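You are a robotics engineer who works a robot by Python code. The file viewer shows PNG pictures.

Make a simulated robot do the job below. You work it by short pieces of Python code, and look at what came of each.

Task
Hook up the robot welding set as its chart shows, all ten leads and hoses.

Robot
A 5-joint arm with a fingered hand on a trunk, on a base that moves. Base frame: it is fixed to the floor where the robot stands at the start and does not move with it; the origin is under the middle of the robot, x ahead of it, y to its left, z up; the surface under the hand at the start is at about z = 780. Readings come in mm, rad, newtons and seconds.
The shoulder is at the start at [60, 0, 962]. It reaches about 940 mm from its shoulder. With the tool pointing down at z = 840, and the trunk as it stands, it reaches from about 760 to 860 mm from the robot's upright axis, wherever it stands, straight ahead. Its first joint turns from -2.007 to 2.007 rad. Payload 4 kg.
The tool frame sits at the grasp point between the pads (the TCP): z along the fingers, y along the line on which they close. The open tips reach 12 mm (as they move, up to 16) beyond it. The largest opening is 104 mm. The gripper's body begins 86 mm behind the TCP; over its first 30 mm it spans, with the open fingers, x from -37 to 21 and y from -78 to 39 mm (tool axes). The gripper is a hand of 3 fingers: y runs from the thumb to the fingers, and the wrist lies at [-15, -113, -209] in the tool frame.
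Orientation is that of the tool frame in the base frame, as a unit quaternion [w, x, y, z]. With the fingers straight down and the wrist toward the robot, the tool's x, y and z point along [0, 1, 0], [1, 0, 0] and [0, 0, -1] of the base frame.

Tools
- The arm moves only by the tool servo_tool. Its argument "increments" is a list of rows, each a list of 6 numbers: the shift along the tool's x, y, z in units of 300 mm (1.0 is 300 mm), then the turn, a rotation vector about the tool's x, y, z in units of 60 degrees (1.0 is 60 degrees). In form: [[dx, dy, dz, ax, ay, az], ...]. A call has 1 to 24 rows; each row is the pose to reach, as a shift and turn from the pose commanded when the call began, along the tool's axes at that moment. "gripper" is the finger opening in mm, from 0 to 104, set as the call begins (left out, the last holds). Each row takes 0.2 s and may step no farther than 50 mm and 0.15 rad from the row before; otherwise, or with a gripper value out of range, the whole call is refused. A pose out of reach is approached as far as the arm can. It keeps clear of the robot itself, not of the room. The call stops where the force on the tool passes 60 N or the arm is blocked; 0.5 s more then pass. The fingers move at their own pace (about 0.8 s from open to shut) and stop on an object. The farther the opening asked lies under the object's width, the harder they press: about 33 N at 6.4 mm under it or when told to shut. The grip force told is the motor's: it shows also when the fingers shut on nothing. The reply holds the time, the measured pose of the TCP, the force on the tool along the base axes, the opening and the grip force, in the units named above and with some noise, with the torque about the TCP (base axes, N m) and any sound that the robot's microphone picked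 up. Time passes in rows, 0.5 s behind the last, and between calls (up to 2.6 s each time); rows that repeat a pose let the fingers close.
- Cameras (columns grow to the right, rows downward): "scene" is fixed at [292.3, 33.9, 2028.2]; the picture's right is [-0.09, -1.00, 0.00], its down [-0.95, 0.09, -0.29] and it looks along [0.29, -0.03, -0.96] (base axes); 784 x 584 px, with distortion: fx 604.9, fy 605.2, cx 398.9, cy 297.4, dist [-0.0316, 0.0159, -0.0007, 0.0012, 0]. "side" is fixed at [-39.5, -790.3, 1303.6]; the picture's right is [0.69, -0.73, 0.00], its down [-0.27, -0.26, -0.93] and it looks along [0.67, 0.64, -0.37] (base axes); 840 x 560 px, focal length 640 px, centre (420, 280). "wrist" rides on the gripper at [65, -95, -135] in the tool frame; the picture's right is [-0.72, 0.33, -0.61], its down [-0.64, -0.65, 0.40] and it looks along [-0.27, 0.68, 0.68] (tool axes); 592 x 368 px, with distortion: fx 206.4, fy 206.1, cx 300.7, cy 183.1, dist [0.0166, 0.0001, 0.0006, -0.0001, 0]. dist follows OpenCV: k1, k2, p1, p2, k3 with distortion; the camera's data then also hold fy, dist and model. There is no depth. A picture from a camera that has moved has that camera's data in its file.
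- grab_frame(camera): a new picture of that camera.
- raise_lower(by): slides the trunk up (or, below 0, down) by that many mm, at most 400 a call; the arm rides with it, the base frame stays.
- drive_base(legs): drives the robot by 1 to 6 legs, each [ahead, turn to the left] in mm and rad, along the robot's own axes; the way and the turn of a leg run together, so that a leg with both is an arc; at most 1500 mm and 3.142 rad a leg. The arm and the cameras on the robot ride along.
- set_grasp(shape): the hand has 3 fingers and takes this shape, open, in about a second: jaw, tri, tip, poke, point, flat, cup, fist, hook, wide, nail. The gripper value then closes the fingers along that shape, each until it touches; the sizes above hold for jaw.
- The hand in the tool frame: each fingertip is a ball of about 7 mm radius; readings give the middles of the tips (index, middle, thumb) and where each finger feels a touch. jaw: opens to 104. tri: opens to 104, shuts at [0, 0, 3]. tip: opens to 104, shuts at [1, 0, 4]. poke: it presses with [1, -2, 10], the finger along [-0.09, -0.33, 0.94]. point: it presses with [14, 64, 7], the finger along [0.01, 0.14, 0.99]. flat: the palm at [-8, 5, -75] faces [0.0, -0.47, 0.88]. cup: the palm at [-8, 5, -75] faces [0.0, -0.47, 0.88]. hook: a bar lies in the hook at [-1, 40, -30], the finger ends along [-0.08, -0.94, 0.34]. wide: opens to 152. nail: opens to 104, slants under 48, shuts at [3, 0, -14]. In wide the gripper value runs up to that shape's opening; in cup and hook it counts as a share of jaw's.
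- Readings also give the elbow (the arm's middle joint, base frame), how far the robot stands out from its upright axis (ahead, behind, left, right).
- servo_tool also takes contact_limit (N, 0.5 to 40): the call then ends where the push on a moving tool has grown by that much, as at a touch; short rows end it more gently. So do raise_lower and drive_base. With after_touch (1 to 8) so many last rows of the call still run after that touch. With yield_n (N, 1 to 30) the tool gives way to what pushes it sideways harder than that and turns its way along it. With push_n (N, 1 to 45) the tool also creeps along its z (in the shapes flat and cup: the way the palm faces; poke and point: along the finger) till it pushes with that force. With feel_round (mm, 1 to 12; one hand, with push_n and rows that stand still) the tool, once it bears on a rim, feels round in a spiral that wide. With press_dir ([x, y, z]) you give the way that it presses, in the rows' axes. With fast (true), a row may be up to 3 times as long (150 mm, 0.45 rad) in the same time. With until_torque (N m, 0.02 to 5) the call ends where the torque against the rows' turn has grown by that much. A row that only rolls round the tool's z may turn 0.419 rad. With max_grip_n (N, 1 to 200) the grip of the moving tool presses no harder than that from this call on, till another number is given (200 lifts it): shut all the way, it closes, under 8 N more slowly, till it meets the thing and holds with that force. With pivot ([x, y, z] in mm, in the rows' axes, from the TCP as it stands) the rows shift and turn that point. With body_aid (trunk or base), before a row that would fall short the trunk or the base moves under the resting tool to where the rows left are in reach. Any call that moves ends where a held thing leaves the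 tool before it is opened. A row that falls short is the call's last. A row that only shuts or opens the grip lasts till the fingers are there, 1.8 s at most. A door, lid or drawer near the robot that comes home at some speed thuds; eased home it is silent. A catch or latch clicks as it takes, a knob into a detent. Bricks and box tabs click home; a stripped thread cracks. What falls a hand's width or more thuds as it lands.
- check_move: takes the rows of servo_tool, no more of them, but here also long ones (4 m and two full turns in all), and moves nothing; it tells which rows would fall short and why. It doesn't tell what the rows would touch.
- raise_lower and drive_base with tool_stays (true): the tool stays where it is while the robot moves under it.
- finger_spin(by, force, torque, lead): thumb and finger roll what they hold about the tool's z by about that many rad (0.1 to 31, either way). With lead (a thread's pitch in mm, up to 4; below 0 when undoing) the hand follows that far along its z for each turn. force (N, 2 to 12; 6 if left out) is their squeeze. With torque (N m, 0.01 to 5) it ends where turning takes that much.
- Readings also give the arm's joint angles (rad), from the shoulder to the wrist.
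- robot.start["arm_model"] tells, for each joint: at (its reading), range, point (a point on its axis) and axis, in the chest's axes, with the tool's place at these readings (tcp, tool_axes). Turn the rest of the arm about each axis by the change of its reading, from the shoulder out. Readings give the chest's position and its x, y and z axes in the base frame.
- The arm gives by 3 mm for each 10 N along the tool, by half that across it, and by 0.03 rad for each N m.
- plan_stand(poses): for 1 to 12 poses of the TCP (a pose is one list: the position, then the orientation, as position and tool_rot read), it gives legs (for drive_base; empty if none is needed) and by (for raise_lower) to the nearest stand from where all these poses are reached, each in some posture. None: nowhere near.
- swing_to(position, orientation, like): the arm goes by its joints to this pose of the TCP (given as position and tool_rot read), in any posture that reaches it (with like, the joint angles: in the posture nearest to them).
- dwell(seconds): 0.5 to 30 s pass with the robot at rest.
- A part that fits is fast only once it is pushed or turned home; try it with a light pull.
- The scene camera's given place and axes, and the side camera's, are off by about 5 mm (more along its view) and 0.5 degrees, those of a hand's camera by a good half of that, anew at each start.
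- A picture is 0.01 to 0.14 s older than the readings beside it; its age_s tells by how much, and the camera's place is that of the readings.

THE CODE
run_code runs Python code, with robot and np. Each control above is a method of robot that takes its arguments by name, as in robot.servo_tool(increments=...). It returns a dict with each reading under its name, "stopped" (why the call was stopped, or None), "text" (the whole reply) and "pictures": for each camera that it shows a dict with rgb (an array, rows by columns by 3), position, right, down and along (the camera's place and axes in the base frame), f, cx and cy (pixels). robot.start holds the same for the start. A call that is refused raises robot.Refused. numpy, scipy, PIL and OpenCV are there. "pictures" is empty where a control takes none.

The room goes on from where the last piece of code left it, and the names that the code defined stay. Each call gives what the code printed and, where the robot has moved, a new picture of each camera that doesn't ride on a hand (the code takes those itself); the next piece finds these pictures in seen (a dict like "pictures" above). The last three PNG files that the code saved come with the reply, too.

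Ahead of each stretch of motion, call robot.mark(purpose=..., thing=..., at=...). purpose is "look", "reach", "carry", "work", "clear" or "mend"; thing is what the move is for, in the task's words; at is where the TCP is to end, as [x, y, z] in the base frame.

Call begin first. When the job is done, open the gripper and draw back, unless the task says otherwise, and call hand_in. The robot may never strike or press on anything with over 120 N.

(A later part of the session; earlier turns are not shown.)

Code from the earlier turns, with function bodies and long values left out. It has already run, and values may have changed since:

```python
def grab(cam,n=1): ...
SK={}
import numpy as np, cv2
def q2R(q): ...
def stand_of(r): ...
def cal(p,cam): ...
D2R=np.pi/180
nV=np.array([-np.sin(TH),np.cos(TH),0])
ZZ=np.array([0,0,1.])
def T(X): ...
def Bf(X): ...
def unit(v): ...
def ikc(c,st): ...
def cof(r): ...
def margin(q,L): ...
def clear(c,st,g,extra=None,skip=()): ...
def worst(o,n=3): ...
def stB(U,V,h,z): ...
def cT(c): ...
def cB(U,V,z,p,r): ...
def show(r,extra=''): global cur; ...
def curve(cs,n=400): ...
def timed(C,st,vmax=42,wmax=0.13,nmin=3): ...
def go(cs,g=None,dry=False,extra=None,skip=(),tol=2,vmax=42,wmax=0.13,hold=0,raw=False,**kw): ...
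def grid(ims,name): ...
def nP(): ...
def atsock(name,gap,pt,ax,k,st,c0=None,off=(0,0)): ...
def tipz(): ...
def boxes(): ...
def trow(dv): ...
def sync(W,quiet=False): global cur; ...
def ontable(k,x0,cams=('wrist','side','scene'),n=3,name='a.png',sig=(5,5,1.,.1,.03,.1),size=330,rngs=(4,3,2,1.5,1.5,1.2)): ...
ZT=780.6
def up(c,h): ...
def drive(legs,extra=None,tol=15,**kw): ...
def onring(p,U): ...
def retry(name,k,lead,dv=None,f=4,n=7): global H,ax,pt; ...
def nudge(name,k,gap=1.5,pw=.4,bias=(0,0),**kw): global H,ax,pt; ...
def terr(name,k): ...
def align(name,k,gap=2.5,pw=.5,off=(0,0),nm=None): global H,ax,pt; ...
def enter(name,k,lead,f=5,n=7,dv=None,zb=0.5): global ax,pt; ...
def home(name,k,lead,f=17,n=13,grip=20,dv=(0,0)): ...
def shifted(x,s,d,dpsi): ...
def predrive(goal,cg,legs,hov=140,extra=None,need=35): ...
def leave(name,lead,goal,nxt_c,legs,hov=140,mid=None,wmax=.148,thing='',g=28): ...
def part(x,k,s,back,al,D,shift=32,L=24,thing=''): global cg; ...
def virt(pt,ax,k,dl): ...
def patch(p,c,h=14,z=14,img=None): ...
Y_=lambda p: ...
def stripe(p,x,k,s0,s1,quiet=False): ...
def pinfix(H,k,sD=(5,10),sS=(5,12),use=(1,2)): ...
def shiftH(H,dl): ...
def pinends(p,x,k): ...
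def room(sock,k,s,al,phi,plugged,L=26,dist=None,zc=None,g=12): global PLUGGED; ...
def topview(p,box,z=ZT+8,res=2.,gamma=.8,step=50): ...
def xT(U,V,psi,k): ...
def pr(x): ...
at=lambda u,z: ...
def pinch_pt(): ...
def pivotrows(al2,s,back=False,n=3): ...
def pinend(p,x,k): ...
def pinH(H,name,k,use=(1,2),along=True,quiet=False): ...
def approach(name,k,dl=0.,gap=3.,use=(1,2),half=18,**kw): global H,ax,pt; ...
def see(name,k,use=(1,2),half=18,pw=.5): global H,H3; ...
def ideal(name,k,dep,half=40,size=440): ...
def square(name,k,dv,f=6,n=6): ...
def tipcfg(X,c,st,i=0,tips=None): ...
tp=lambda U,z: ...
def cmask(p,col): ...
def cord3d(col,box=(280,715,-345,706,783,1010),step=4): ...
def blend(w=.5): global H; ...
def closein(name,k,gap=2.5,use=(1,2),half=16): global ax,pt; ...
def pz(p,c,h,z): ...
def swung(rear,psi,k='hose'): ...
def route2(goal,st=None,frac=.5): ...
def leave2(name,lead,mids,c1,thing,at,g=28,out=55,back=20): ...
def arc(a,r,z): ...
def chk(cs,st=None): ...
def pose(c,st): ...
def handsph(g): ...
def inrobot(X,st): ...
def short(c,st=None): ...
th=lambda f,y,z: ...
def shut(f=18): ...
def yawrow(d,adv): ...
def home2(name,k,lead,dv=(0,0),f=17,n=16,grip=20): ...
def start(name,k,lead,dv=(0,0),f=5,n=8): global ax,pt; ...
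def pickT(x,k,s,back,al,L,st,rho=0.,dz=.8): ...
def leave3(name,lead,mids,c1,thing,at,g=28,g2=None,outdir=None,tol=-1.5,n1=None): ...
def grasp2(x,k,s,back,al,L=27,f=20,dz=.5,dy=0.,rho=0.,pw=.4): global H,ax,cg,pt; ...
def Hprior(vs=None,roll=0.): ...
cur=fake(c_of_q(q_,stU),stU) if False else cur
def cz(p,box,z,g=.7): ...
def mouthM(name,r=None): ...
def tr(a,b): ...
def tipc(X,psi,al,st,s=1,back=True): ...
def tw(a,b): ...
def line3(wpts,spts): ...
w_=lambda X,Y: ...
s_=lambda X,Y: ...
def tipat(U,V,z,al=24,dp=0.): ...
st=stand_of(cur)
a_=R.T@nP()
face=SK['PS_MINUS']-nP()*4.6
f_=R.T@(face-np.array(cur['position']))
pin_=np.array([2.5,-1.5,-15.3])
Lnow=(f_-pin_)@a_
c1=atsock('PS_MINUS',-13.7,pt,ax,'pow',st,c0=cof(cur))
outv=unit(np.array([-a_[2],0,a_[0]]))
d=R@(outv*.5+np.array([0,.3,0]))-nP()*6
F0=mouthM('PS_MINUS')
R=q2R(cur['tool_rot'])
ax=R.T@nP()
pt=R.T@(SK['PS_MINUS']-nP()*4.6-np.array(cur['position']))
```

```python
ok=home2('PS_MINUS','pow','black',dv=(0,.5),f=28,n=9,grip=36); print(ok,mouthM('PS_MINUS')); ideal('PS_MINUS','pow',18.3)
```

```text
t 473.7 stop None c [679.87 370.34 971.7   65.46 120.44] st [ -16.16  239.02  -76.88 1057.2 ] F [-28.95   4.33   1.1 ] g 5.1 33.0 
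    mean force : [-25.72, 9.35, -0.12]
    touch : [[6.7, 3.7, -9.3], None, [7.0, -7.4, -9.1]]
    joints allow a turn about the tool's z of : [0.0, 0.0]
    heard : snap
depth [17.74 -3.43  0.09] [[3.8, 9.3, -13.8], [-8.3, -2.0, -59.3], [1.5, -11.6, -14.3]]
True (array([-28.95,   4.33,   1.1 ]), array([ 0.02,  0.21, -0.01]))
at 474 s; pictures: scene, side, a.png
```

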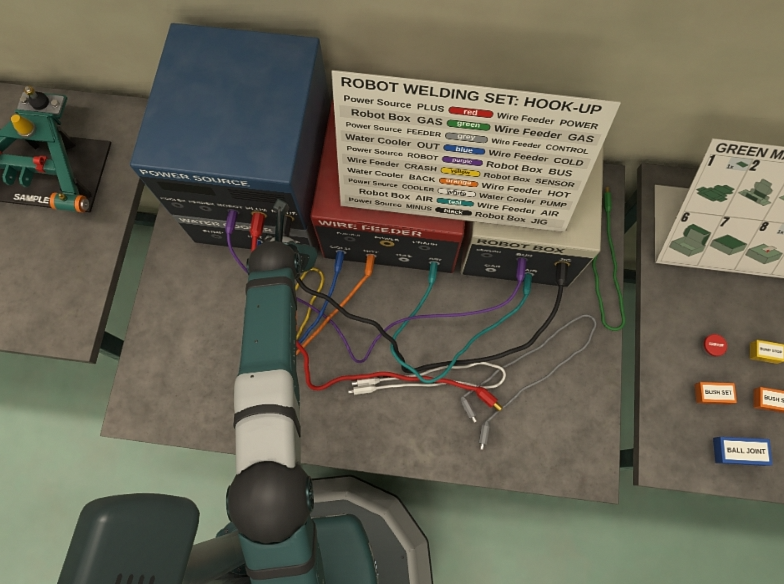

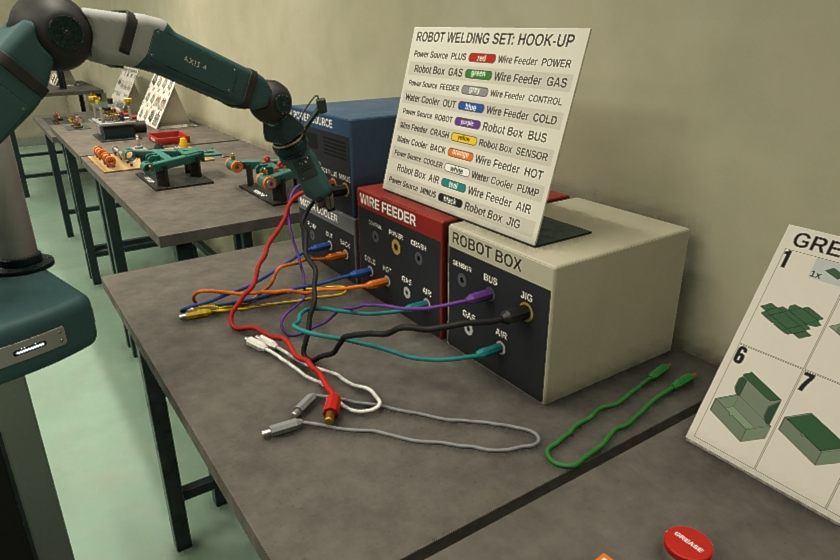

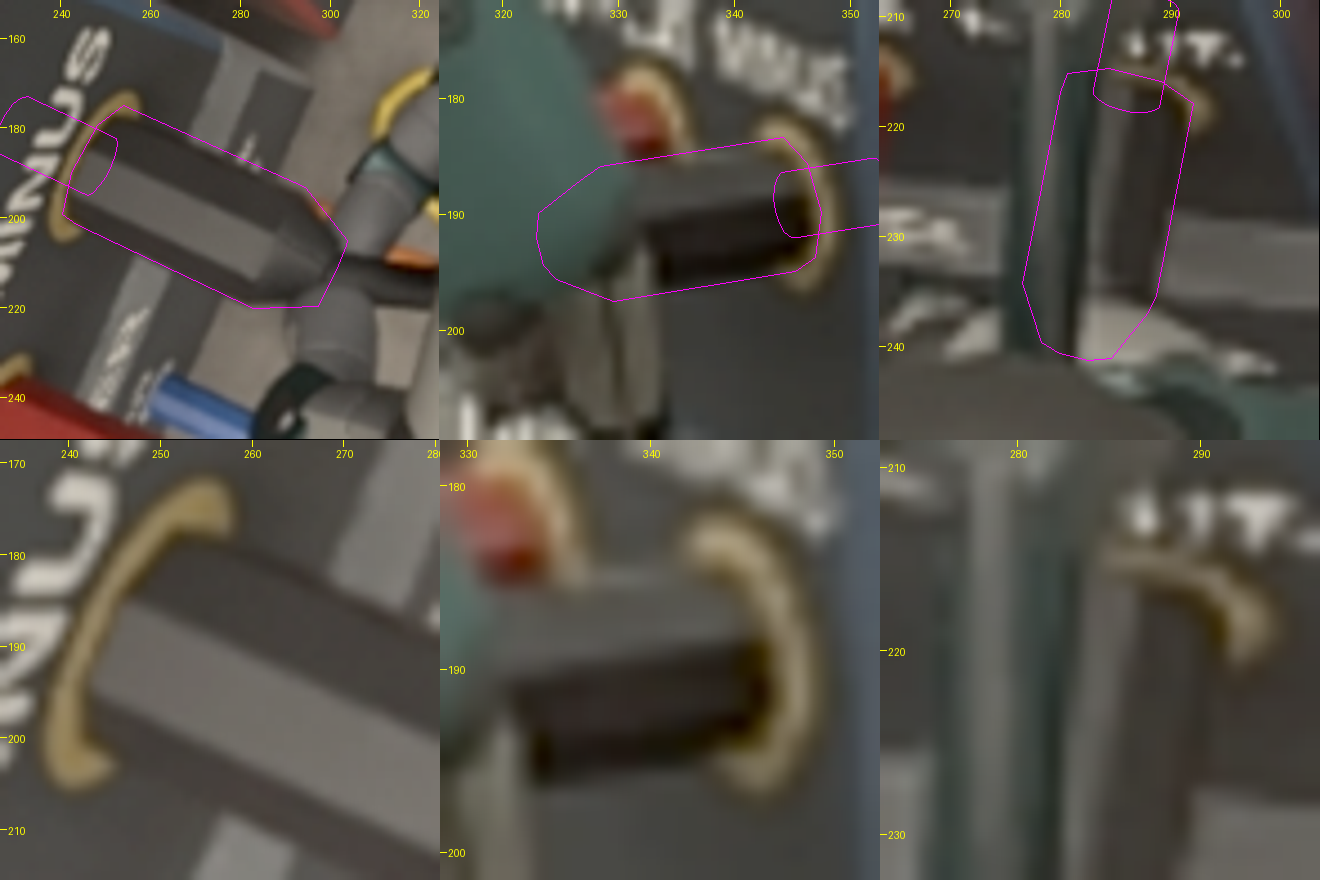

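```python
Sc=cal(grab('scene',8),'scene'); Dc=cal(grab('side',8),'side')
topview(Sc,(280,1000,-360,260),res=1.9).save('a.png')
cz(Dc,(220,270,560,480),4).save('b.png')
for pl in ([],['WF_POWER']):
    for s in (-1,1):
        for al in (15,28):
            for phi in (-25,0,25):
                print(pl,s,room('WF_GAS','hose',s,al,phi,pl,L=27,dist=690,zc=1056,g=10))
```

```text
[] -1 ('phi -25 al 15 reach 555 marg 0.87', [('WF_HOT', 1.0), ('WF', 4.1), ('table', 29.4)], [('WF_HOT', -2.4)])
[] -1 ('phi 0 al 15 reach 571 marg 1.13', [('WF_HOT', 3.3), ('WF', 4.1), ('WF_AIR', 29.0)], [('WF_HOT', -0.8)])
[] -1 ('phi 25 al 15 reach 579 marg 1.13', [('WF', 4.1), ('WF_HOT', 5.8), ('WF_AIR', 25.9)], [('WF_HOT', 0.2)])
[] -1 ('phi -25 al 28 reach 510 marg 0.69', [('WF_HOT', -4.4), ('WF', 8.3), ('table', 25.8)], [('WF_HOT', -4.4)])
[] -1 ('phi 0 al 28 reach 529 marg 0.93', [('WF_HOT', 4.2), ('WF', 8.3), ('WF_AIR', 30.1)], [('WF_HOT', 0.7)])
[] -1 ('phi 25 al 28 reach 532 marg 0.94', [('WF_HOT', 7.6), ('WF', 8.3), ('WF_AIR', 24.1)], [('WF_HOT', 1.9)])
[] 1 ('phi -25 al 15 reach 545 marg 1.00', [('WF', -9.3), ('WF_AIR', 0.3), ('chart', 13.7)], [('WF', -9.3)])
[] 1 ('phi 0 al 15 reach 536 marg 0.96', [('WF', -8.9), ('WF_AIR', -1.0), ('chart', 13.7)], [('WF', -8.9)])
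[] 1 ('phi 25 al 15 reach 525 marg 0.82', [('WF', -10.5), ('WF_AIR', -5.0), ('chart', 13.7)], [('WF', -10.5)])
[] 1 ('phi -25 al 28 reach 500 marg 0.81', [('WF_AIR', 2.0), ('WF', 16.9), ('WF_HOT', 26.8)], [('WF_AIR', -4.3)])
[] 1 ('phi 0 al 28 reach 497 marg 0.79', [('WF_AIR', -2.4), ('WF', 17.2), ('table', 27.6)], [('WF_AIR', -6.5)])
[] 1 ('phi 25 al 28 reach 485 marg 0.63', [('WF_AIR', -9.2), ('WF', 16.9), ('table', 22.2)], [('WF_AIR', -11.2)])
['WF_POWER'] -1 ('phi -25 al 15 reach 555 marg 0.87', [('WF_POWER', -16.1), ('WF_HOT', 1.0), ('WF', 4.1)], [('WF_POWER', -16.1)])
['WF_POWER'] -1 ('phi 0 al 15 reach 571 marg 1.13', [('WF_POWER', -22.8), ('WF_HOT', 3.3), ('WF', 4.1)], [('WF_POWER', -22.8)])
['WF_POWER'] -1 ('phi 25 al 15 reach 579 marg 1.13', [('WF_POWER', -27.0), ('WF', 4.1), ('WF_HOT', 5.8)], [('WF_POWER', -27.0)])
['WF_POWER'] -1 ('phi -25 al 28 reach 510 marg 0.69', [('WF_POWER', -13.5), ('WF_HOT', -4.4), ('WF', 8.3)], [('WF_POWER', -13.5)])
['WF_POWER'] -1 ('phi 0 al 28 reach 529 marg 0.93', [('WF_POWER', -19.2), ('WF_HOT', 4.2), ('WF', 8.3)], [('WF_POWER', -19.2)])
['WF_POWER'] -1 ('phi 25 al 28 reach 532 marg 0.94', [('WF_POWER', -21.6), ('WF_HOT', 7.6), ('WF', 8.3)], [('WF_POWER', -21.6)])
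['WF_POWER'] 1 ('phi -25 al 15 reach 545 marg 1.00', [('WF', -9.3), ('WF_AIR', 0.3), ('WF_POWER', 8.6)], [('WF', -9.3)])
['WF_POWER'] 1 ('phi 0 al 15 reach 536 marg 0.96', [('WF', -8.9), ('WF_AIR', -1.0), ('WF_POWER', 11.9)], [('WF', -8.9)])
['WF_POWER'] 1 ('phi 25 al 15 reach 525 marg 0.82', [('WF', -10.5), ('WF_AIR', -5.0), ('chart', 13.7)], [('WF', -10.5)])
['WF_POWER'] 1 ('phi -25 al 28 reach 500 marg 0.81', [('WF_AIR', 2.0), ('WF_POWER', 9.6), ('WF', 16.9)], [('WF_AIR', -4.3)])
['WF_POWER'] 1 ('phi 0 al 28 reach 497 marg 0.79', [('WF_AIR', -2.4), ('WF_POWER', 13.6), ('WF', 17.2)], [('WF_AIR', -6.5)])
['WF_POWER'] 1 ('phi 25 al 28 reach 485 marg 0.63', [('WF_AIR', -9.2), ('WF', 16.9), ('WF_POWER', 21.9)], [('WF_AIR', -11.2)])
at 474 s; pictures: a.png, b.png
```

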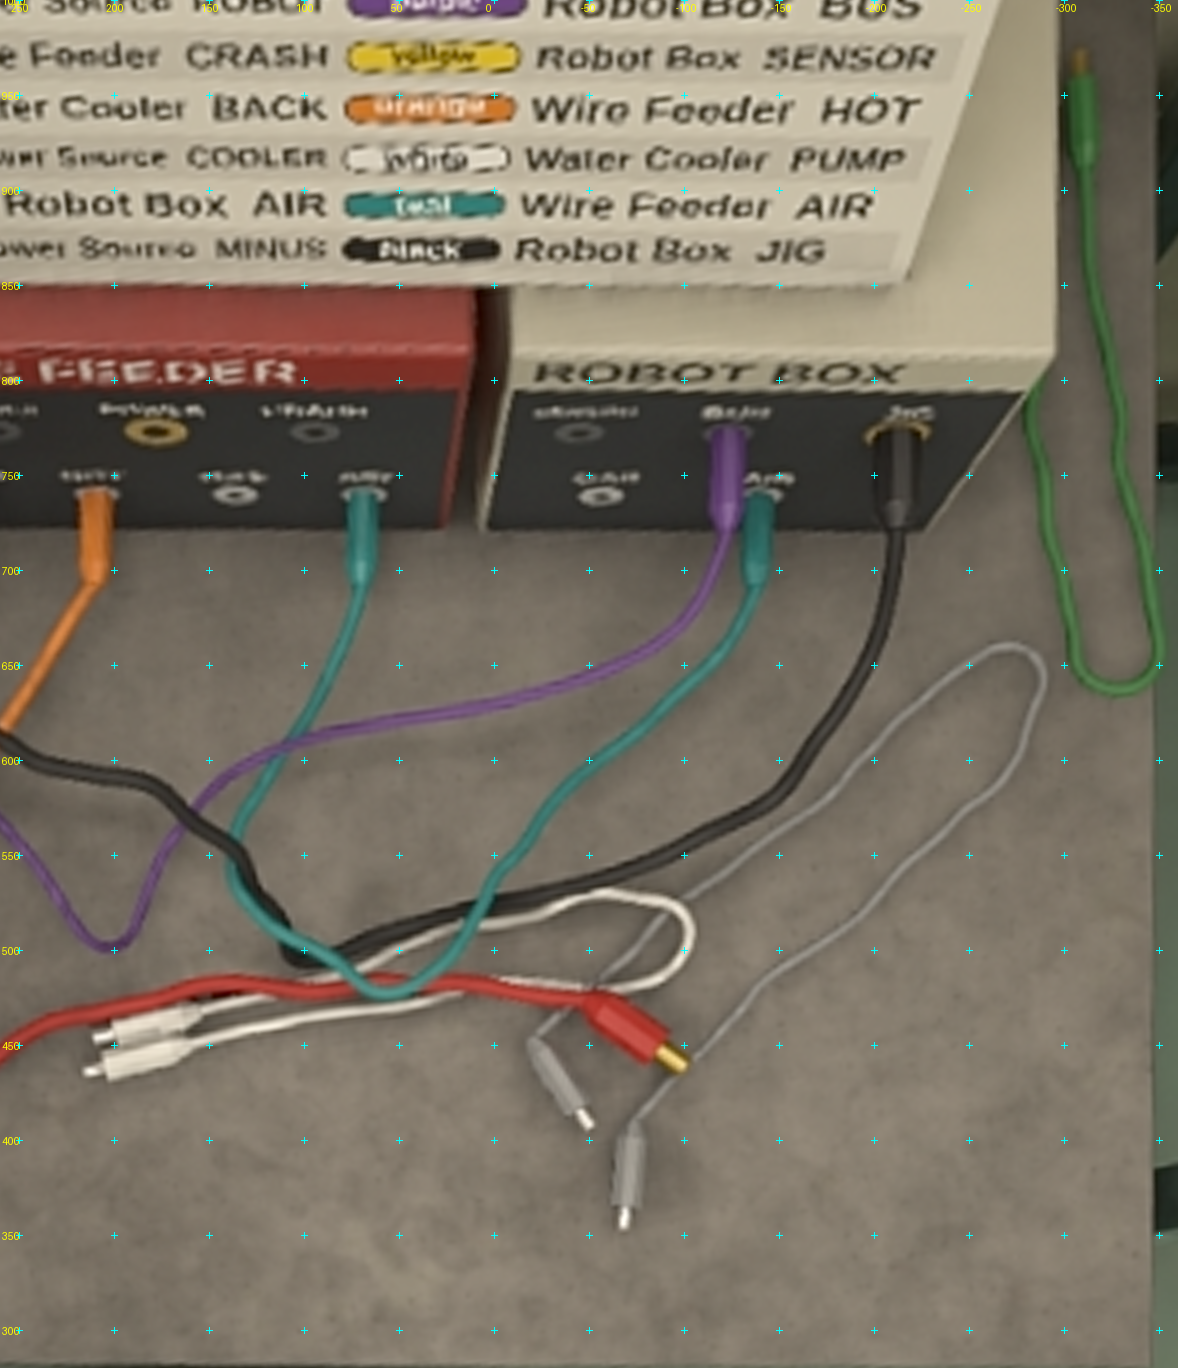

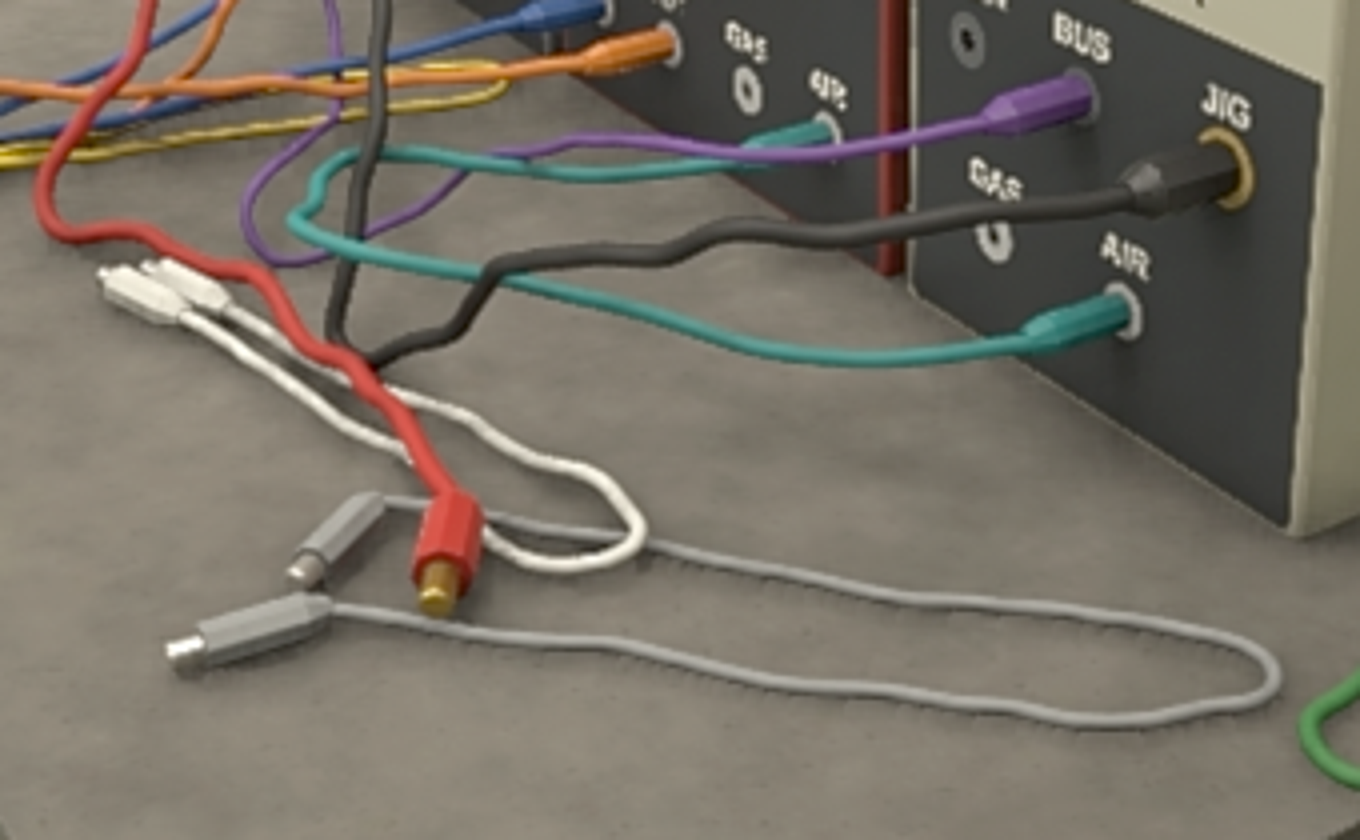

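```python
goal=stB(-55,-325,-88,1056)
def ydir(c,st): 
    R=ikc(c,st)[1]; y=T(R[:,1]); return round(np.degrees(np.arctan2(y[1],y[0]))),round(np.degrees(np.arcsin(y[2])))
for p,r in ((90,0),(90,90),(90,-90),(90,-150),(70,-120),(60,-130),(75,120)):
    print(p,r,ydir(cB(600,-300,800,p,r),goal))
for psi,al in ((-35,35),(-45,30),(-25,42)):
    xx=xT(495,-270,psi,'hose'); c,e=pickT(xx,'hose',-1,False,al,27,goal)[:2]; q,R,re=ikc(c,goal)[:3]; print(psi,al,cT(c),'mis %.1f'%np.degrees(e),round(re),round(margin(q,re),2),worst(clear(c,goal,28)[0],3))
print({k:[np.round(v,0).tolist() for v in b] for k,b in boxes().items()} if isinstance(boxes(),dict) else boxes())
```

```text
90 0 (6, -37)
90 90 (-86, -37)
90 -90 (100, -37)
90 -150 (160, -37)
70 -120 (114, -45)
60 -130 (114, -51)
75 120 (-103, -43)
-35 35 [ 480.8  -260.34  778.47   40.86  -49.32] mis -2.8 404 0.16 [('tips', 1.8), ('table', 2.4), ('RB_AIR', 175.4)]
-45 30 [ 482.68 -256.57  777.66   43.76  -43.81] mis 3.4 415 0.16 [('tips', 1.8), ('table', 2.5), ('RB_JIG', 168.6)]
-25 42 [ 479.93 -264.5   779.75   36.41  -56.24] mis -8.5 392 0.16 [('tips', 1.8), ('table', 2.3), ('nthings', 177.0)]
{'PS': [[722.0, 325.0, 700.0], [1080, 610, 1128]], 'WF': [[722.0, 27.0, 700.0], [1080, 313, 1001]], 'RB': [[722.0, -227.0, 700.0], [1000, 10, 998]], 'nchart': [[780, -750, 700], [980, -400, 1075]], 'nthings': [[280, -1200, 700], [900, -480, 830]], 'lthings': [[850, 760, 700], [1250, 1200, 1000]]}
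at 474 s; pictures: none, as the robot has not moved
```

```python
st=stand_of(cur); legs=route2(goal,frac=.5); print([(round(a),round(np.degrees(b),1)) for a,b in legs])
TI=[[0.4,47,4.4],None,[-.4,-47.6,3]]
def rakec(U,V,h,p,r,st): return tipcfg(Bf([U,V,ZT+h]),cB(U,V,800,p,r),st,0,TI)
RK=[(672,-323,8.3,74,8),(620,-321,8.3,76,10),(500,-313,8.3,82,14),(400,-301,8.3,88,20),(347,-268,8.3,91,30),(324,-200,8.3,90,45),(317,-100,8.3,86,58),(317,-25,8.3,82,64)]
for w in RK:
    c=rakec(*w,goal); q,R,re=ikc(c,goal)[:3]; print(cT(c),round(re),round(margin(q,re),2),ydir(c,goal),worst(clear(c,goal,80)[0],3),q.round(2))
cr0=rakec(*RK[0],goal); c1=predrive(goal,cr0,legs,hov=230); print(cT(c1))
```

```text
[(285, np.float64(-28.5)), (285, np.float64(17.4))]
[ 629.77 -321.24  809.93   74.      8.  ] 652 0.35 (-3, -21) [('tips', 1.7), ('table', 9.4), ('RB', 86.5)] [-1.6   1.1   0.94  0.81  0.14]
[ 578.6  -318.31  811.43   76.     10.  ] 609 0.35 (-5, -23) [('tips', 1.7), ('table', 9.2), ('RB', 112.6)] [-1.61  0.95  1.24  0.71  0.17]
[ 461.33 -308.87  815.67   82.     14.  ] 517 0.32 (-7, -29) [('tips', 1.7), ('table', 8.5), ('nthings', 132.8)] [-1.64  0.71  1.69  0.6   0.24]
[ 364.64 -294.7   819.53   88.     20.  ] 446 0.27 (-11, -35) [('tips', 1.6), ('table', 7.7), ('nthings', 142.5)] [-1.69  0.56  1.97  0.58  0.35]
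[ 313.83 -258.88  821.23   91.     30.  ] 414 0.17 (-16, -38) [('tips', 1.6), ('table', 7.3), ('nthings', 172.6)] [-1.79  0.49  2.09  0.58  0.52]
[ 291.16 -188.22  820.7    90.     45.  ] 409 -0.01 (-20, -37) [('tips', 1.6), ('table', 7.4), ('nthings', 236.2)] [-1.97  0.49  2.1   0.55  0.79]
[282.64 -88.91 819.31  86.    58.  ] 435 -0.22 (-19, -35) [('tips', 1.7), ('table', 7.8), ('RB_BUS', 287.7)] [-2.17  0.54  2.01  0.52  1.01]
[281.09 -16.05 818.21  82.    64.  ] 465 -0.34 (-16, -33) [('tips', 1.7), ('table', 8.1), ('RB_BUS', 296.4)] [-2.29  0.61  1.9   0.5   1.12]
drive [[285.03, -0.5], [285.03, 0.3]] -> [ -55.  -325.   -88.  1057.2] legs clear 385 maxU -1 [('PS', 35.8), ('PS_MINUS', 44.7), ('WF', 54.5)] tcp [[584.0, -234.0, 1041.0], [580.0, -326.0, 1041.0]]
[ 607.08  360.61 1041.13   74.      8.  ]
at 474 s; pictures: none, as the robot has not moved
```

```python
goal=stB(-50,-235,-66,1056); legs=route2(goal,frac=.5); print([(round(a),round(np.degrees(b),1)) for a,b in legs])
RK=[(672,-323,8.3,74,0),(620,-321,8.3,76,2),(500,-313,8.3,83,6),(400,-301,8.3,90,12),(347,-268,8.3,94,22),(324,-200,8.3,95,36),(317,-110,8.3,92,50),(317,-40,8.3,88,56)]
for w in RK:
    c=rakec(*w,goal); q,R,re=ikc(c,goal)[:3]; print(cT(c),round(re),round(margin(q,re),2),ydir(c,goal),worst(clear(c,goal,80)[0],3),q.round(2))
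for sock in ('RB_GAS','WF_GAS'):
  for al in (15,28,40):
    a_=np.array([-np.cos(al*D2R),0,np.sin(al*D2R)]); p_=np.array([3,-1.5,-15.])+27*a_
    c=atsock(sock,-16,p_,a_,'hose',goal); q,R,re=ikc(c,goal)[:3]; print(sock,al,cT(c),round(re),round(margin(q,re),2),worst(clear(c,goal,10,skip=(sock,))[0],3))
cr0=rakec(*RK[0],goal); c1=predrive(goal,cr0,legs,hov=200); print(cT(c1))
```

```text
[(244, np.float64(-39.8)), (244, np.float64(50.7))]
[ 629.77 -320.45  809.85   74.      0.  ] 625 0.67 (-4, -21) [('tips', 1.7), ('table', 9.3), ('RB', 83.0)] [-1.08  1.01  1.14  0.72  0.  ]
[ 578.63 -317.18  811.32   76.      2.  ] 581 0.88 (-6, -23) [('tips', 1.7), ('table', 9.1), ('RB', 110.2)] [-1.08  0.87  1.39  0.64  0.03]
[ 461.99 -306.94  816.23   83.      6.  ] 492 0.77 (-10, -30) [('tips', 1.7), ('table', 8.3), ('nthings', 133.8)] [-1.08  0.65  1.79  0.57  0.1 ]
[ 366.28 -292.02  820.7    90.     12.  ] 423 0.51 (-16, -37) [('tips', 1.6), ('table', 7.4), ('nthings', 140.7)] [-1.09  0.51  2.06  0.57  0.21]
[ 316.56 -255.89  822.89   94.     22.  ] 386 0.38 (-22, -41) [('tips', 1.6), ('table', 6.8), ('nthings', 169.5)] [-1.17  0.44  2.18  0.58  0.38]
[ 294.69 -185.77  823.06   95.     36.  ] 375 0.34 (-26, -41) [('tips', 1.6), ('table', 6.7), ('nthings', 236.2)] [-1.37  0.42  2.22  0.58  0.63]
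[285.93 -95.77 821.47  92.    50.  ] 384 0.35 (-25, -38) [('tips', 1.6), ('table', 7.2), ('RB_BUS', 280.6)] [-1.61  0.44  2.19  0.55  0.87]
[283.41 -28.43 819.99  88.    56.  ] 402 0.19 (-20, -36) [('tips', 1.6), ('table', 7.6), ('RB_BUS', 288.5)] [-1.76  0.47  2.13  0.5   0.98]
RB_GAS 15 [701.27 -56.81 823.72  77.26 -78.33] 732 -0.4 [('RB', 4.8), ('WF', 11.5), ('RB_BUS', 21.7)]
RB_GAS 28 [704.19 -55.47 825.13  66.39 -85.48] 688 0.04 [('RB', 8.9), ('RB_BUS', 20.5), ('WF', 28.1)]
RB_GAS 40 [706.44 -54.23 827.04  56.71 -92.43] 651 0.41 [('RB', 13.2), ('RB_BUS', 20.9), ('table', 34.4)]
WF_GAS 15 [701.94 129.08 823.37  75.9  -66.42] 809 -1.17 [('WF', 4.1), ('WF_HOT', 6.0), ('WF_AIR', 25.3)]
WF_GAS 28 [704.86 130.92 824.64  63.72 -72.72] 761 -0.69 [('WF_HOT', 8.0), ('WF', 8.3), ('WF_AIR', 23.0)]
WF_GAS 40 [707.12 132.46 826.54  52.6  -78.27] 720 -0.28 [('WF_HOT', 9.7), ('WF', 12.5), ('WF_AIR', 21.3)]
drive [[244.27, -0.69], [244.27, 0.88]] -> [ -50.  -235.   -66.  1057.2] legs clear 382 maxU -7 [('WF', 37.0), ('RB', 38.6), ('chart', 55.7)] tcp [[320.0, -579.0, 1011.0], [630.0, -320.0, 1011.0]]
[ 635.26   26.79 1011.05   74.      0.  ]
at 474 s; pictures: none, as the robot has not moved
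```

```python
st=stand_of(cur); goal=stB(-45,-222,-79,1057); legs=route2(goal,frac=.5); print([(round(a),round(np.degrees(b),1)) for a,b in legs])
cr0=rakec(*RK[0],goal); c1=predrive(goal,cr0,legs,hov=215,need=45); print(cT(c1))
mids=[cB(600,300,1055,72,85)]
leave3('PS_MINUS','black',mids,c1,'green hose: its loop, to draw its plugs within reach',cr0,g=27,outdir=ZZ*.85-nP()*.45-nV*.25,g2=80)
legs=route2(goal,frac=.5); drive(legs)
```

```text
[(234, np.float64(-32.3)), (234, np.float64(30.2))]
drive [[233.87, -0.56], [233.87, 0.53]] -> [ -45.  -222.   -79.  1057.2] legs clear 379 maxU -5 [('WF', 63.1), ('RB', 71.2), ('chart', 81.6)] tcp [[464.0, -388.0, 1025.0], [580.0, -317.0, 1025.0]]
[ 611.82  167.18 1025.05   74.      0.  ]
t 474.6 stop None c [684.63 368.19 973.2   65.33 120.63] st [ -13.56  238.35  -77.05 1056.7 ] F [ 1.81 -1.76  1.6 ] g 28.7 0.2 
    joints allow a turn about the tool's z of : [0.0, 0.0]
rows 8 clear [('PS_PLUS', 36.0), ('PS', 41.8), ('WF', 42.7), ('PS_ROBOT', 75.4)] margin 0.38
t 477.2 stop None c [ 609.13  266.2  1043.2    72.03   62.44] st [ -13.77  238.82  -76.99 1056.7 ] F [-0.47 -0.2   0.6 ] g 27.2 0.2 
    joints allow a turn about the tool's z of : [0.0, 0.0]
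   err [-0.31  1.69  0.63  0.08  0.04]
rows 8 clear [('WF', 54.9), ('chart', 82.6), ('PS_MINUS', 122.4), ('PS', 122.5)] margin 0.56
t 479.3 stop None c [ 612.36  168.61 1024.2    73.94   -0.16] st [ -13.67  238.84  -76.99 1056.7 ] F [-1.   -0.11 -0.2 ] g 79.9 0.1 
    joints allow a turn about the tool's z of : [0.0, 0.0]
   err [ 0.54  1.43 -0.85 -0.06 -0.16]
drive [[233.95, -0.57], [233.95, 0.54]] -> [ -45.  -222.   -79.  1056.7] legs clear 379 maxU -3 [('WF', 54.2), ('RB', 62.7), ('RB_BUS', 78.0)] tcp [[461.0, -390.0, 1024.0], [578.0, -314.0, 1024.0]]
t 483.1 stop None c [ 580.22 -305.46 1024.5    74.03   -0.17] st [ -45.25 -221.61  -78.31 1056.6 ] F [ 0.33 -1.05 -0.3 ] g 79.9 0.1
at 483 s; pictures: scene, side
```

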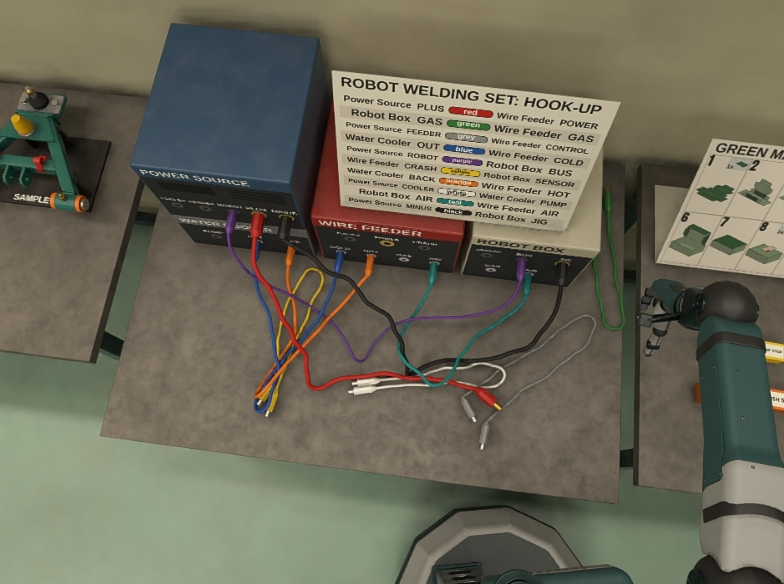

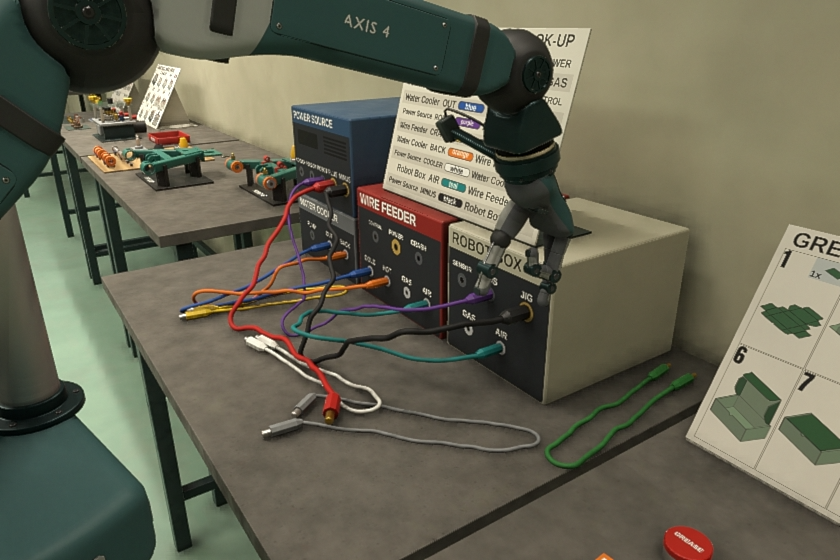

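```python
st=stand_of(cur); W=grab('wrist',6); sync(W); Wc=cal(W,'wrist'); Sc=cal(grab('scene',6),'scene')
grid([[topview(p,(580,800,-400,-220),z=ZT+4.5,res=3.,step=20) for p in (Wc,Sc)]],'a.png')
RK=[(672,-324,8.3,74,0),(620,-322,8.3,76,2),(500,-314,8.3,83,6),(400,-302,8.3,90,12),(347,-270,8.3,94,22),(324,-205,8.3,95,34),(317,-150,8.3,94,42),(316,-95,8.3,92,48)]
CR=[rakec(*w,st) for w in RK]
for c in CR: q,R,re=ikc(c,st)[:3]; print(cT(c),round(margin(q,re),2),end=' ')
print(); chk(CR)
```

```text
sync [-0.21 -0.32 -1.65]
[ 629.81 -320.86  809.85   74.      0.  ] 0.59 [ 578.69 -317.56  811.32   76.      2.  ] 0.68 [ 462.11 -307.24  816.23   83.      6.  ] 0.68 [ 366.5  -292.25  820.7    90.     12.  ] 0.54 [ 316.94 -256.97  822.89   94.     22.  ] 0.41 [ 294.84 -190.6   823.12   95.     34.  ] 0.36 [ 286.98 -135.79  822.45   94.     42.  ] 0.26 [284.42 -82.04 821.51  92.    48.  ] 0.13 
would fall short: row 8 (row 8: the arm would meet the robot's body; short by 10.0 mm and 0.017 rad; the last pose is in reach with the trunk moved by -100.0 mm; with body_aid the robot looks for a place from which the rows are in reach)
fingertips at the last pose, as now bent (base frame): [[289.0, -160.0, 791.0], [278.0, -161.0, 863.0], [228.0, -118.0, 850.0]]
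at 483 s; pictures: scene, side, a.png
```

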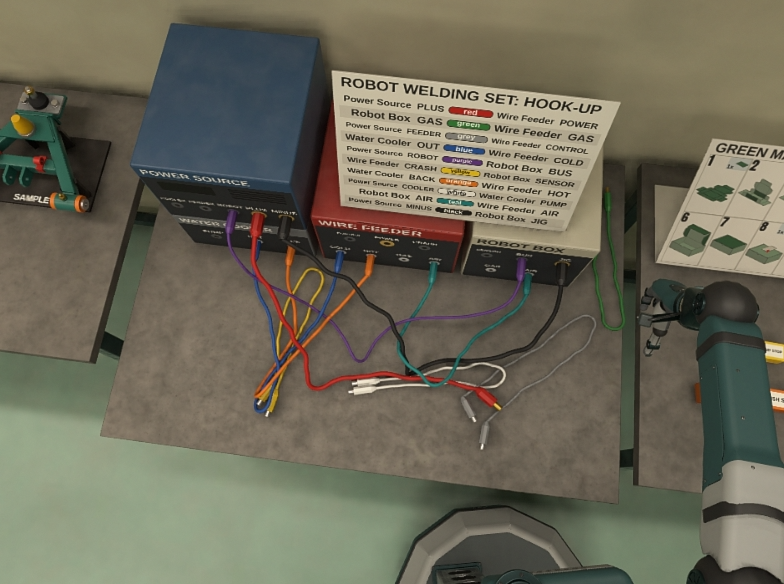

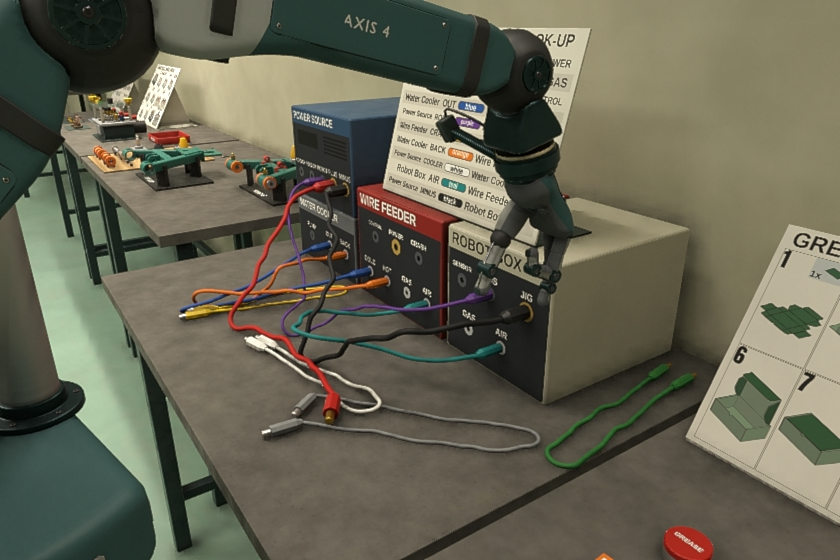

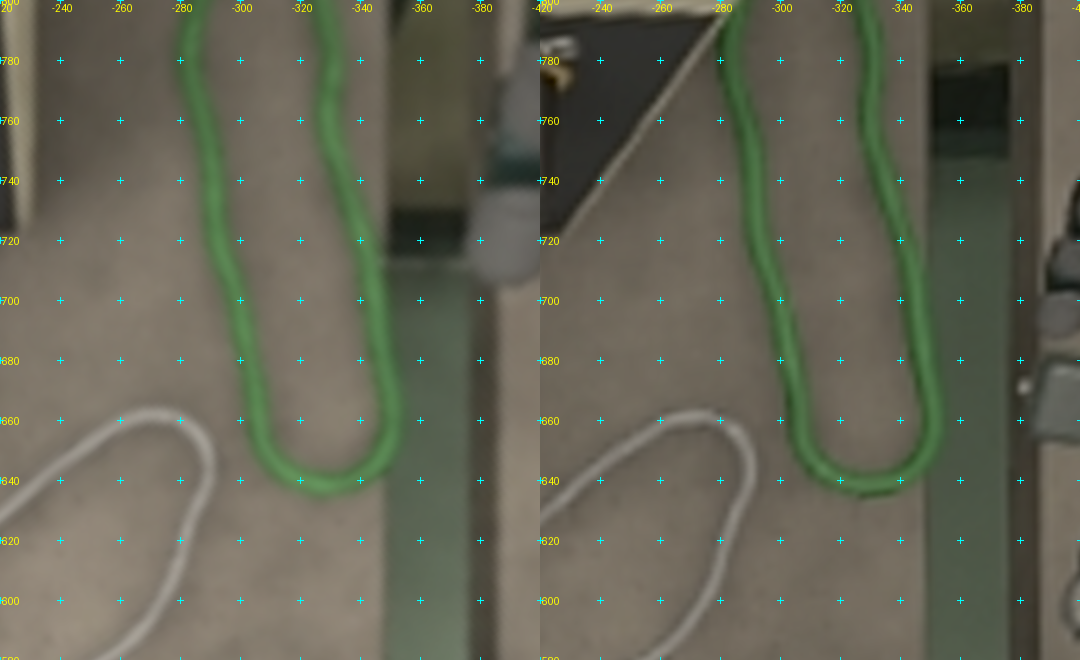

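```python
RK=[(664,-327,8.4,74,0),(620,-324,8.4,76,2),(500,-315,8.4,83,6),(400,-303,8.4,90,12),(349,-271,8.4,95,22),(326,-205,8.4,98,33),(321,-150,8.4,100,40),(320,-100,8.4,102,45)]
CR=[rakec(*w,st) for w in RK]; r=chk(CR)
assert 'fall short' not in r['text'].split('\n')[0] or 'no row' in r['text'].lower()
dn=[rakec(660,-322,120,74,0,st),rakec(674,-326,45,74,0,st),rakec(673,-327,13,74,0,st)]
go(dn,vmax=36,tol=1); print(tipz())
robot.mark(purpose='work',thing='green hose: drag it forward by its loop',at=CR[-1][:3].tolist())
C=timed(curve(CR),st,27,.1)
go([rakec(670,-327,9.3,74,0,st),CR[0]]+list(C),raw=True,tol=-2); print(tipz())
Sc=cal(grab('scene',6),'scene'); Dc=cal(grab('side',6),'side'); topview(Sc,(280,760,-380,60),res=2.).save('a.png')
```

```text
every row is in reach
fingertips at the last pose, as now bent (base frame): [[292.0, -165.0, 791.0], [293.0, -164.0, 864.0], [241.0, -123.0, 859.0]]
rows 9 clear [('tips', 6.4), ('table', 14.0), ('RB', 85.7), ('nchart', 94.7)] margin 0.58
t 485.3 stop None c [ 630.69 -324.3   816.5    74.     -0.09] st [ -45.27 -221.51  -78.31 1056.6 ] F [ 0.27  0.67 -0.5 ] g 79.9 0.0 
    joints allow a turn about the tool's z of : [0.0, 0.0]
   err [-0.14 -0.62  1.95 -0.   -0.09]
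[15.4  49.92]
rows 23 clear [('tips', 1.6), ('table', 5.8), ('RB', 87.6), ('RB_JIG', 95.7)] margin 0.14
t 490.4 stop None c [293.43 -86.41 825.4  101.52  45.04] st [ -45.29 -221.41  -78.31 1056.6 ] F [ 0.5  -0.41  2.  ] g 82.3 0.0 
    out of reach, approached as far as the arm can : row 23 (row 23: the arm would meet the robot's body; short by 3.0 mm and 0.0 rad)
    joints allow a turn about the tool's z of : [0.0, 0.0]
   err [-0.02 -0.79  0.11 -0.48  0.04]
[ 9.18 76.14]
at 490 s; pictures: scene, side, a.png
```

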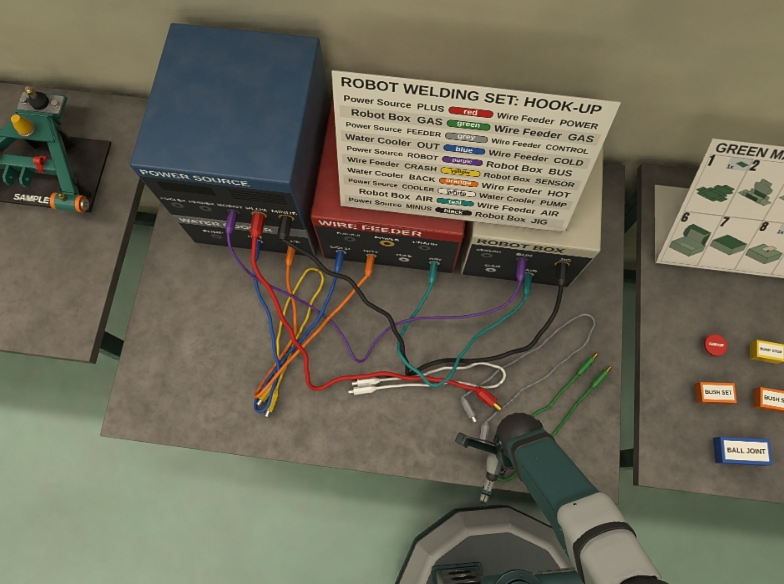

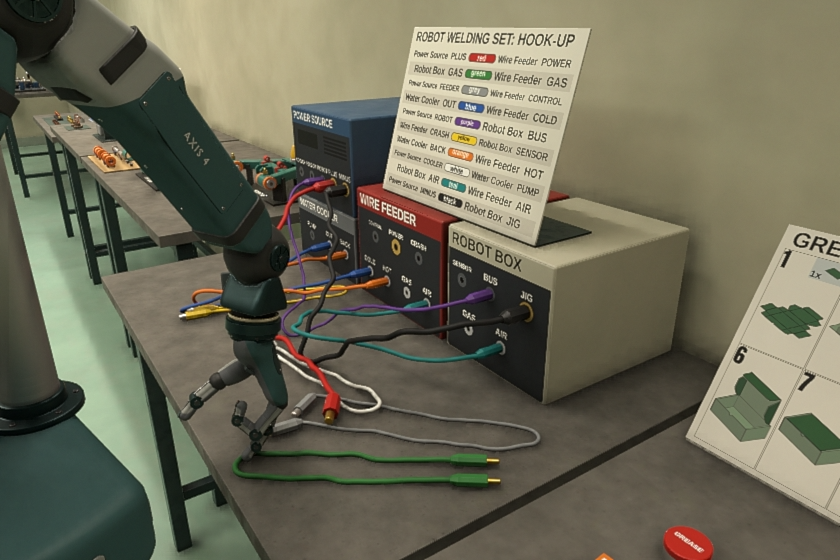

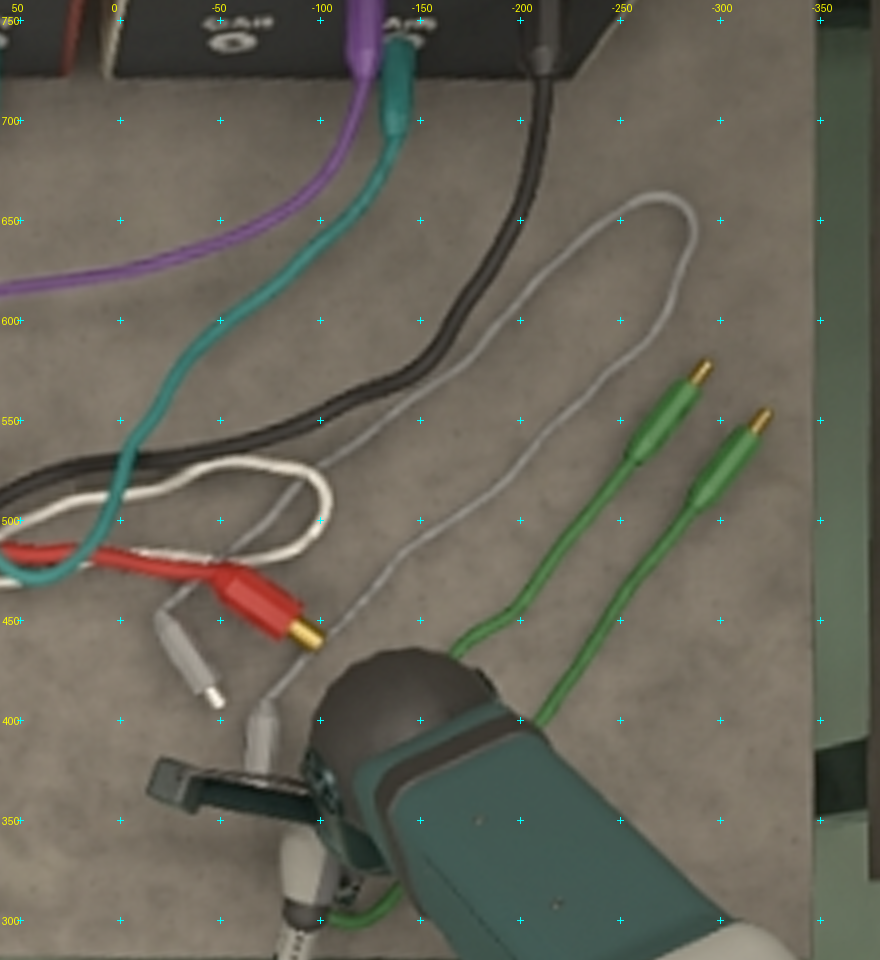

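```python
xo=ontable('hose',xT(545,-316,-38,'hose'),cams=('side','scene'),name='a.png'); xn=ontable('hose',xT(568,-286,-39,'hose'),cams=('side','scene'),name='b.png'); print(pr(xo),pr(xn))
st=stand_of(cur)
for al in (32,36,40,44):
    c,e=pickT(xo,'hose',-1,False,al,27,st)[:2]; q,R,re=ikc(c,st)[:3]; print(al,cT(c),'mis %.1f'%np.degrees(e),round(re),round(margin(q,re),2),worst(clear(c,st,28)[0],3),short(c))
for al in (20,30,40):
    for phi in (5,20): print(room('RB_GAS','hose',-1,al,phi,[],L=27,dist=690,zc=1056,g=10))
```

```text
fit face [ 542.62 -314.3   789.12] az -37.5 el 0.2 roll 1 n [110, 61] med 0.24 sd [0.12 0.12 0.12] [0.31 0.3 ] 
  fit face [ 566.55 -284.28  788.92] az -37.9 el -0.0 roll 0 n [108, 61] med 0.29 sd [0.13 0.13 0.13] [0.33 0.31] 
[ 542.6 -314.3  789.1  -37.5    0.2    1.3] [ 566.5 -284.3  788.9  -37.9   -0.     0.5]
32 [ 526.58 -305.36  777.97   42.63  -46.08] mis -18.4 421 0.5 [('tips', 1.8), ('table', 2.5), ('RB_JIG', 139.8)] (314.0, False)
36 [ 527.45 -305.68  778.65   40.25  -50.36] mis -15.3 415 0.48 [('tips', 1.8), ('table', 2.4), ('RB_JIG', 142.2)] (316.0, False)
40 [ 528.29 -305.94  779.37   37.72  -54.35] mis -12.6 410 0.46 [('tips', 1.8), ('table', 2.3), ('RB_JIG', 145.1)] (317.0, False)
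44 [ 529.08 -306.14  780.15   35.06  -58.07] mis -10.2 405 0.45 [('tips', 1.8), ('table', 2.2), ('nthings', 145.2)] (318.0, False)
('phi 5 al 20 reach 557 marg 1.06', [('RB', 6.3), ('WF', 16.2), ('RB_BUS', 23.9)], [('RB', 6.3)])
('phi 20 al 20 reach 560 marg 1.07', [('RB', 6.3), ('WF', 18.2), ('RB_BUS', 20.4)], [('RB', 6.3)])
('phi 5 al 30 reach 525 marg 0.91', [('RB', 9.6), ('RB_BUS', 24.3), ('WF', 28.7)], [('RB', 9.6)])
('phi 20 al 30 reach 526 marg 0.92', [('RB', 9.6), ('RB_BUS', 19.6), ('WF', 31.2)], [('RB', 9.6)])
('phi 5 al 40 reach 495 marg 0.79', [('RB', 13.2), ('RB_BUS', 25.4), ('table', 30.3)], [('RB', 13.2)])
('phi 20 al 40 reach 496 marg 0.79', [('RB', 13.2), ('RB_BUS', 20.0), ('WF', 35.0)], [('RB', 13.2)])
at 490 s; pictures: scene, side, a.png, b.png
```

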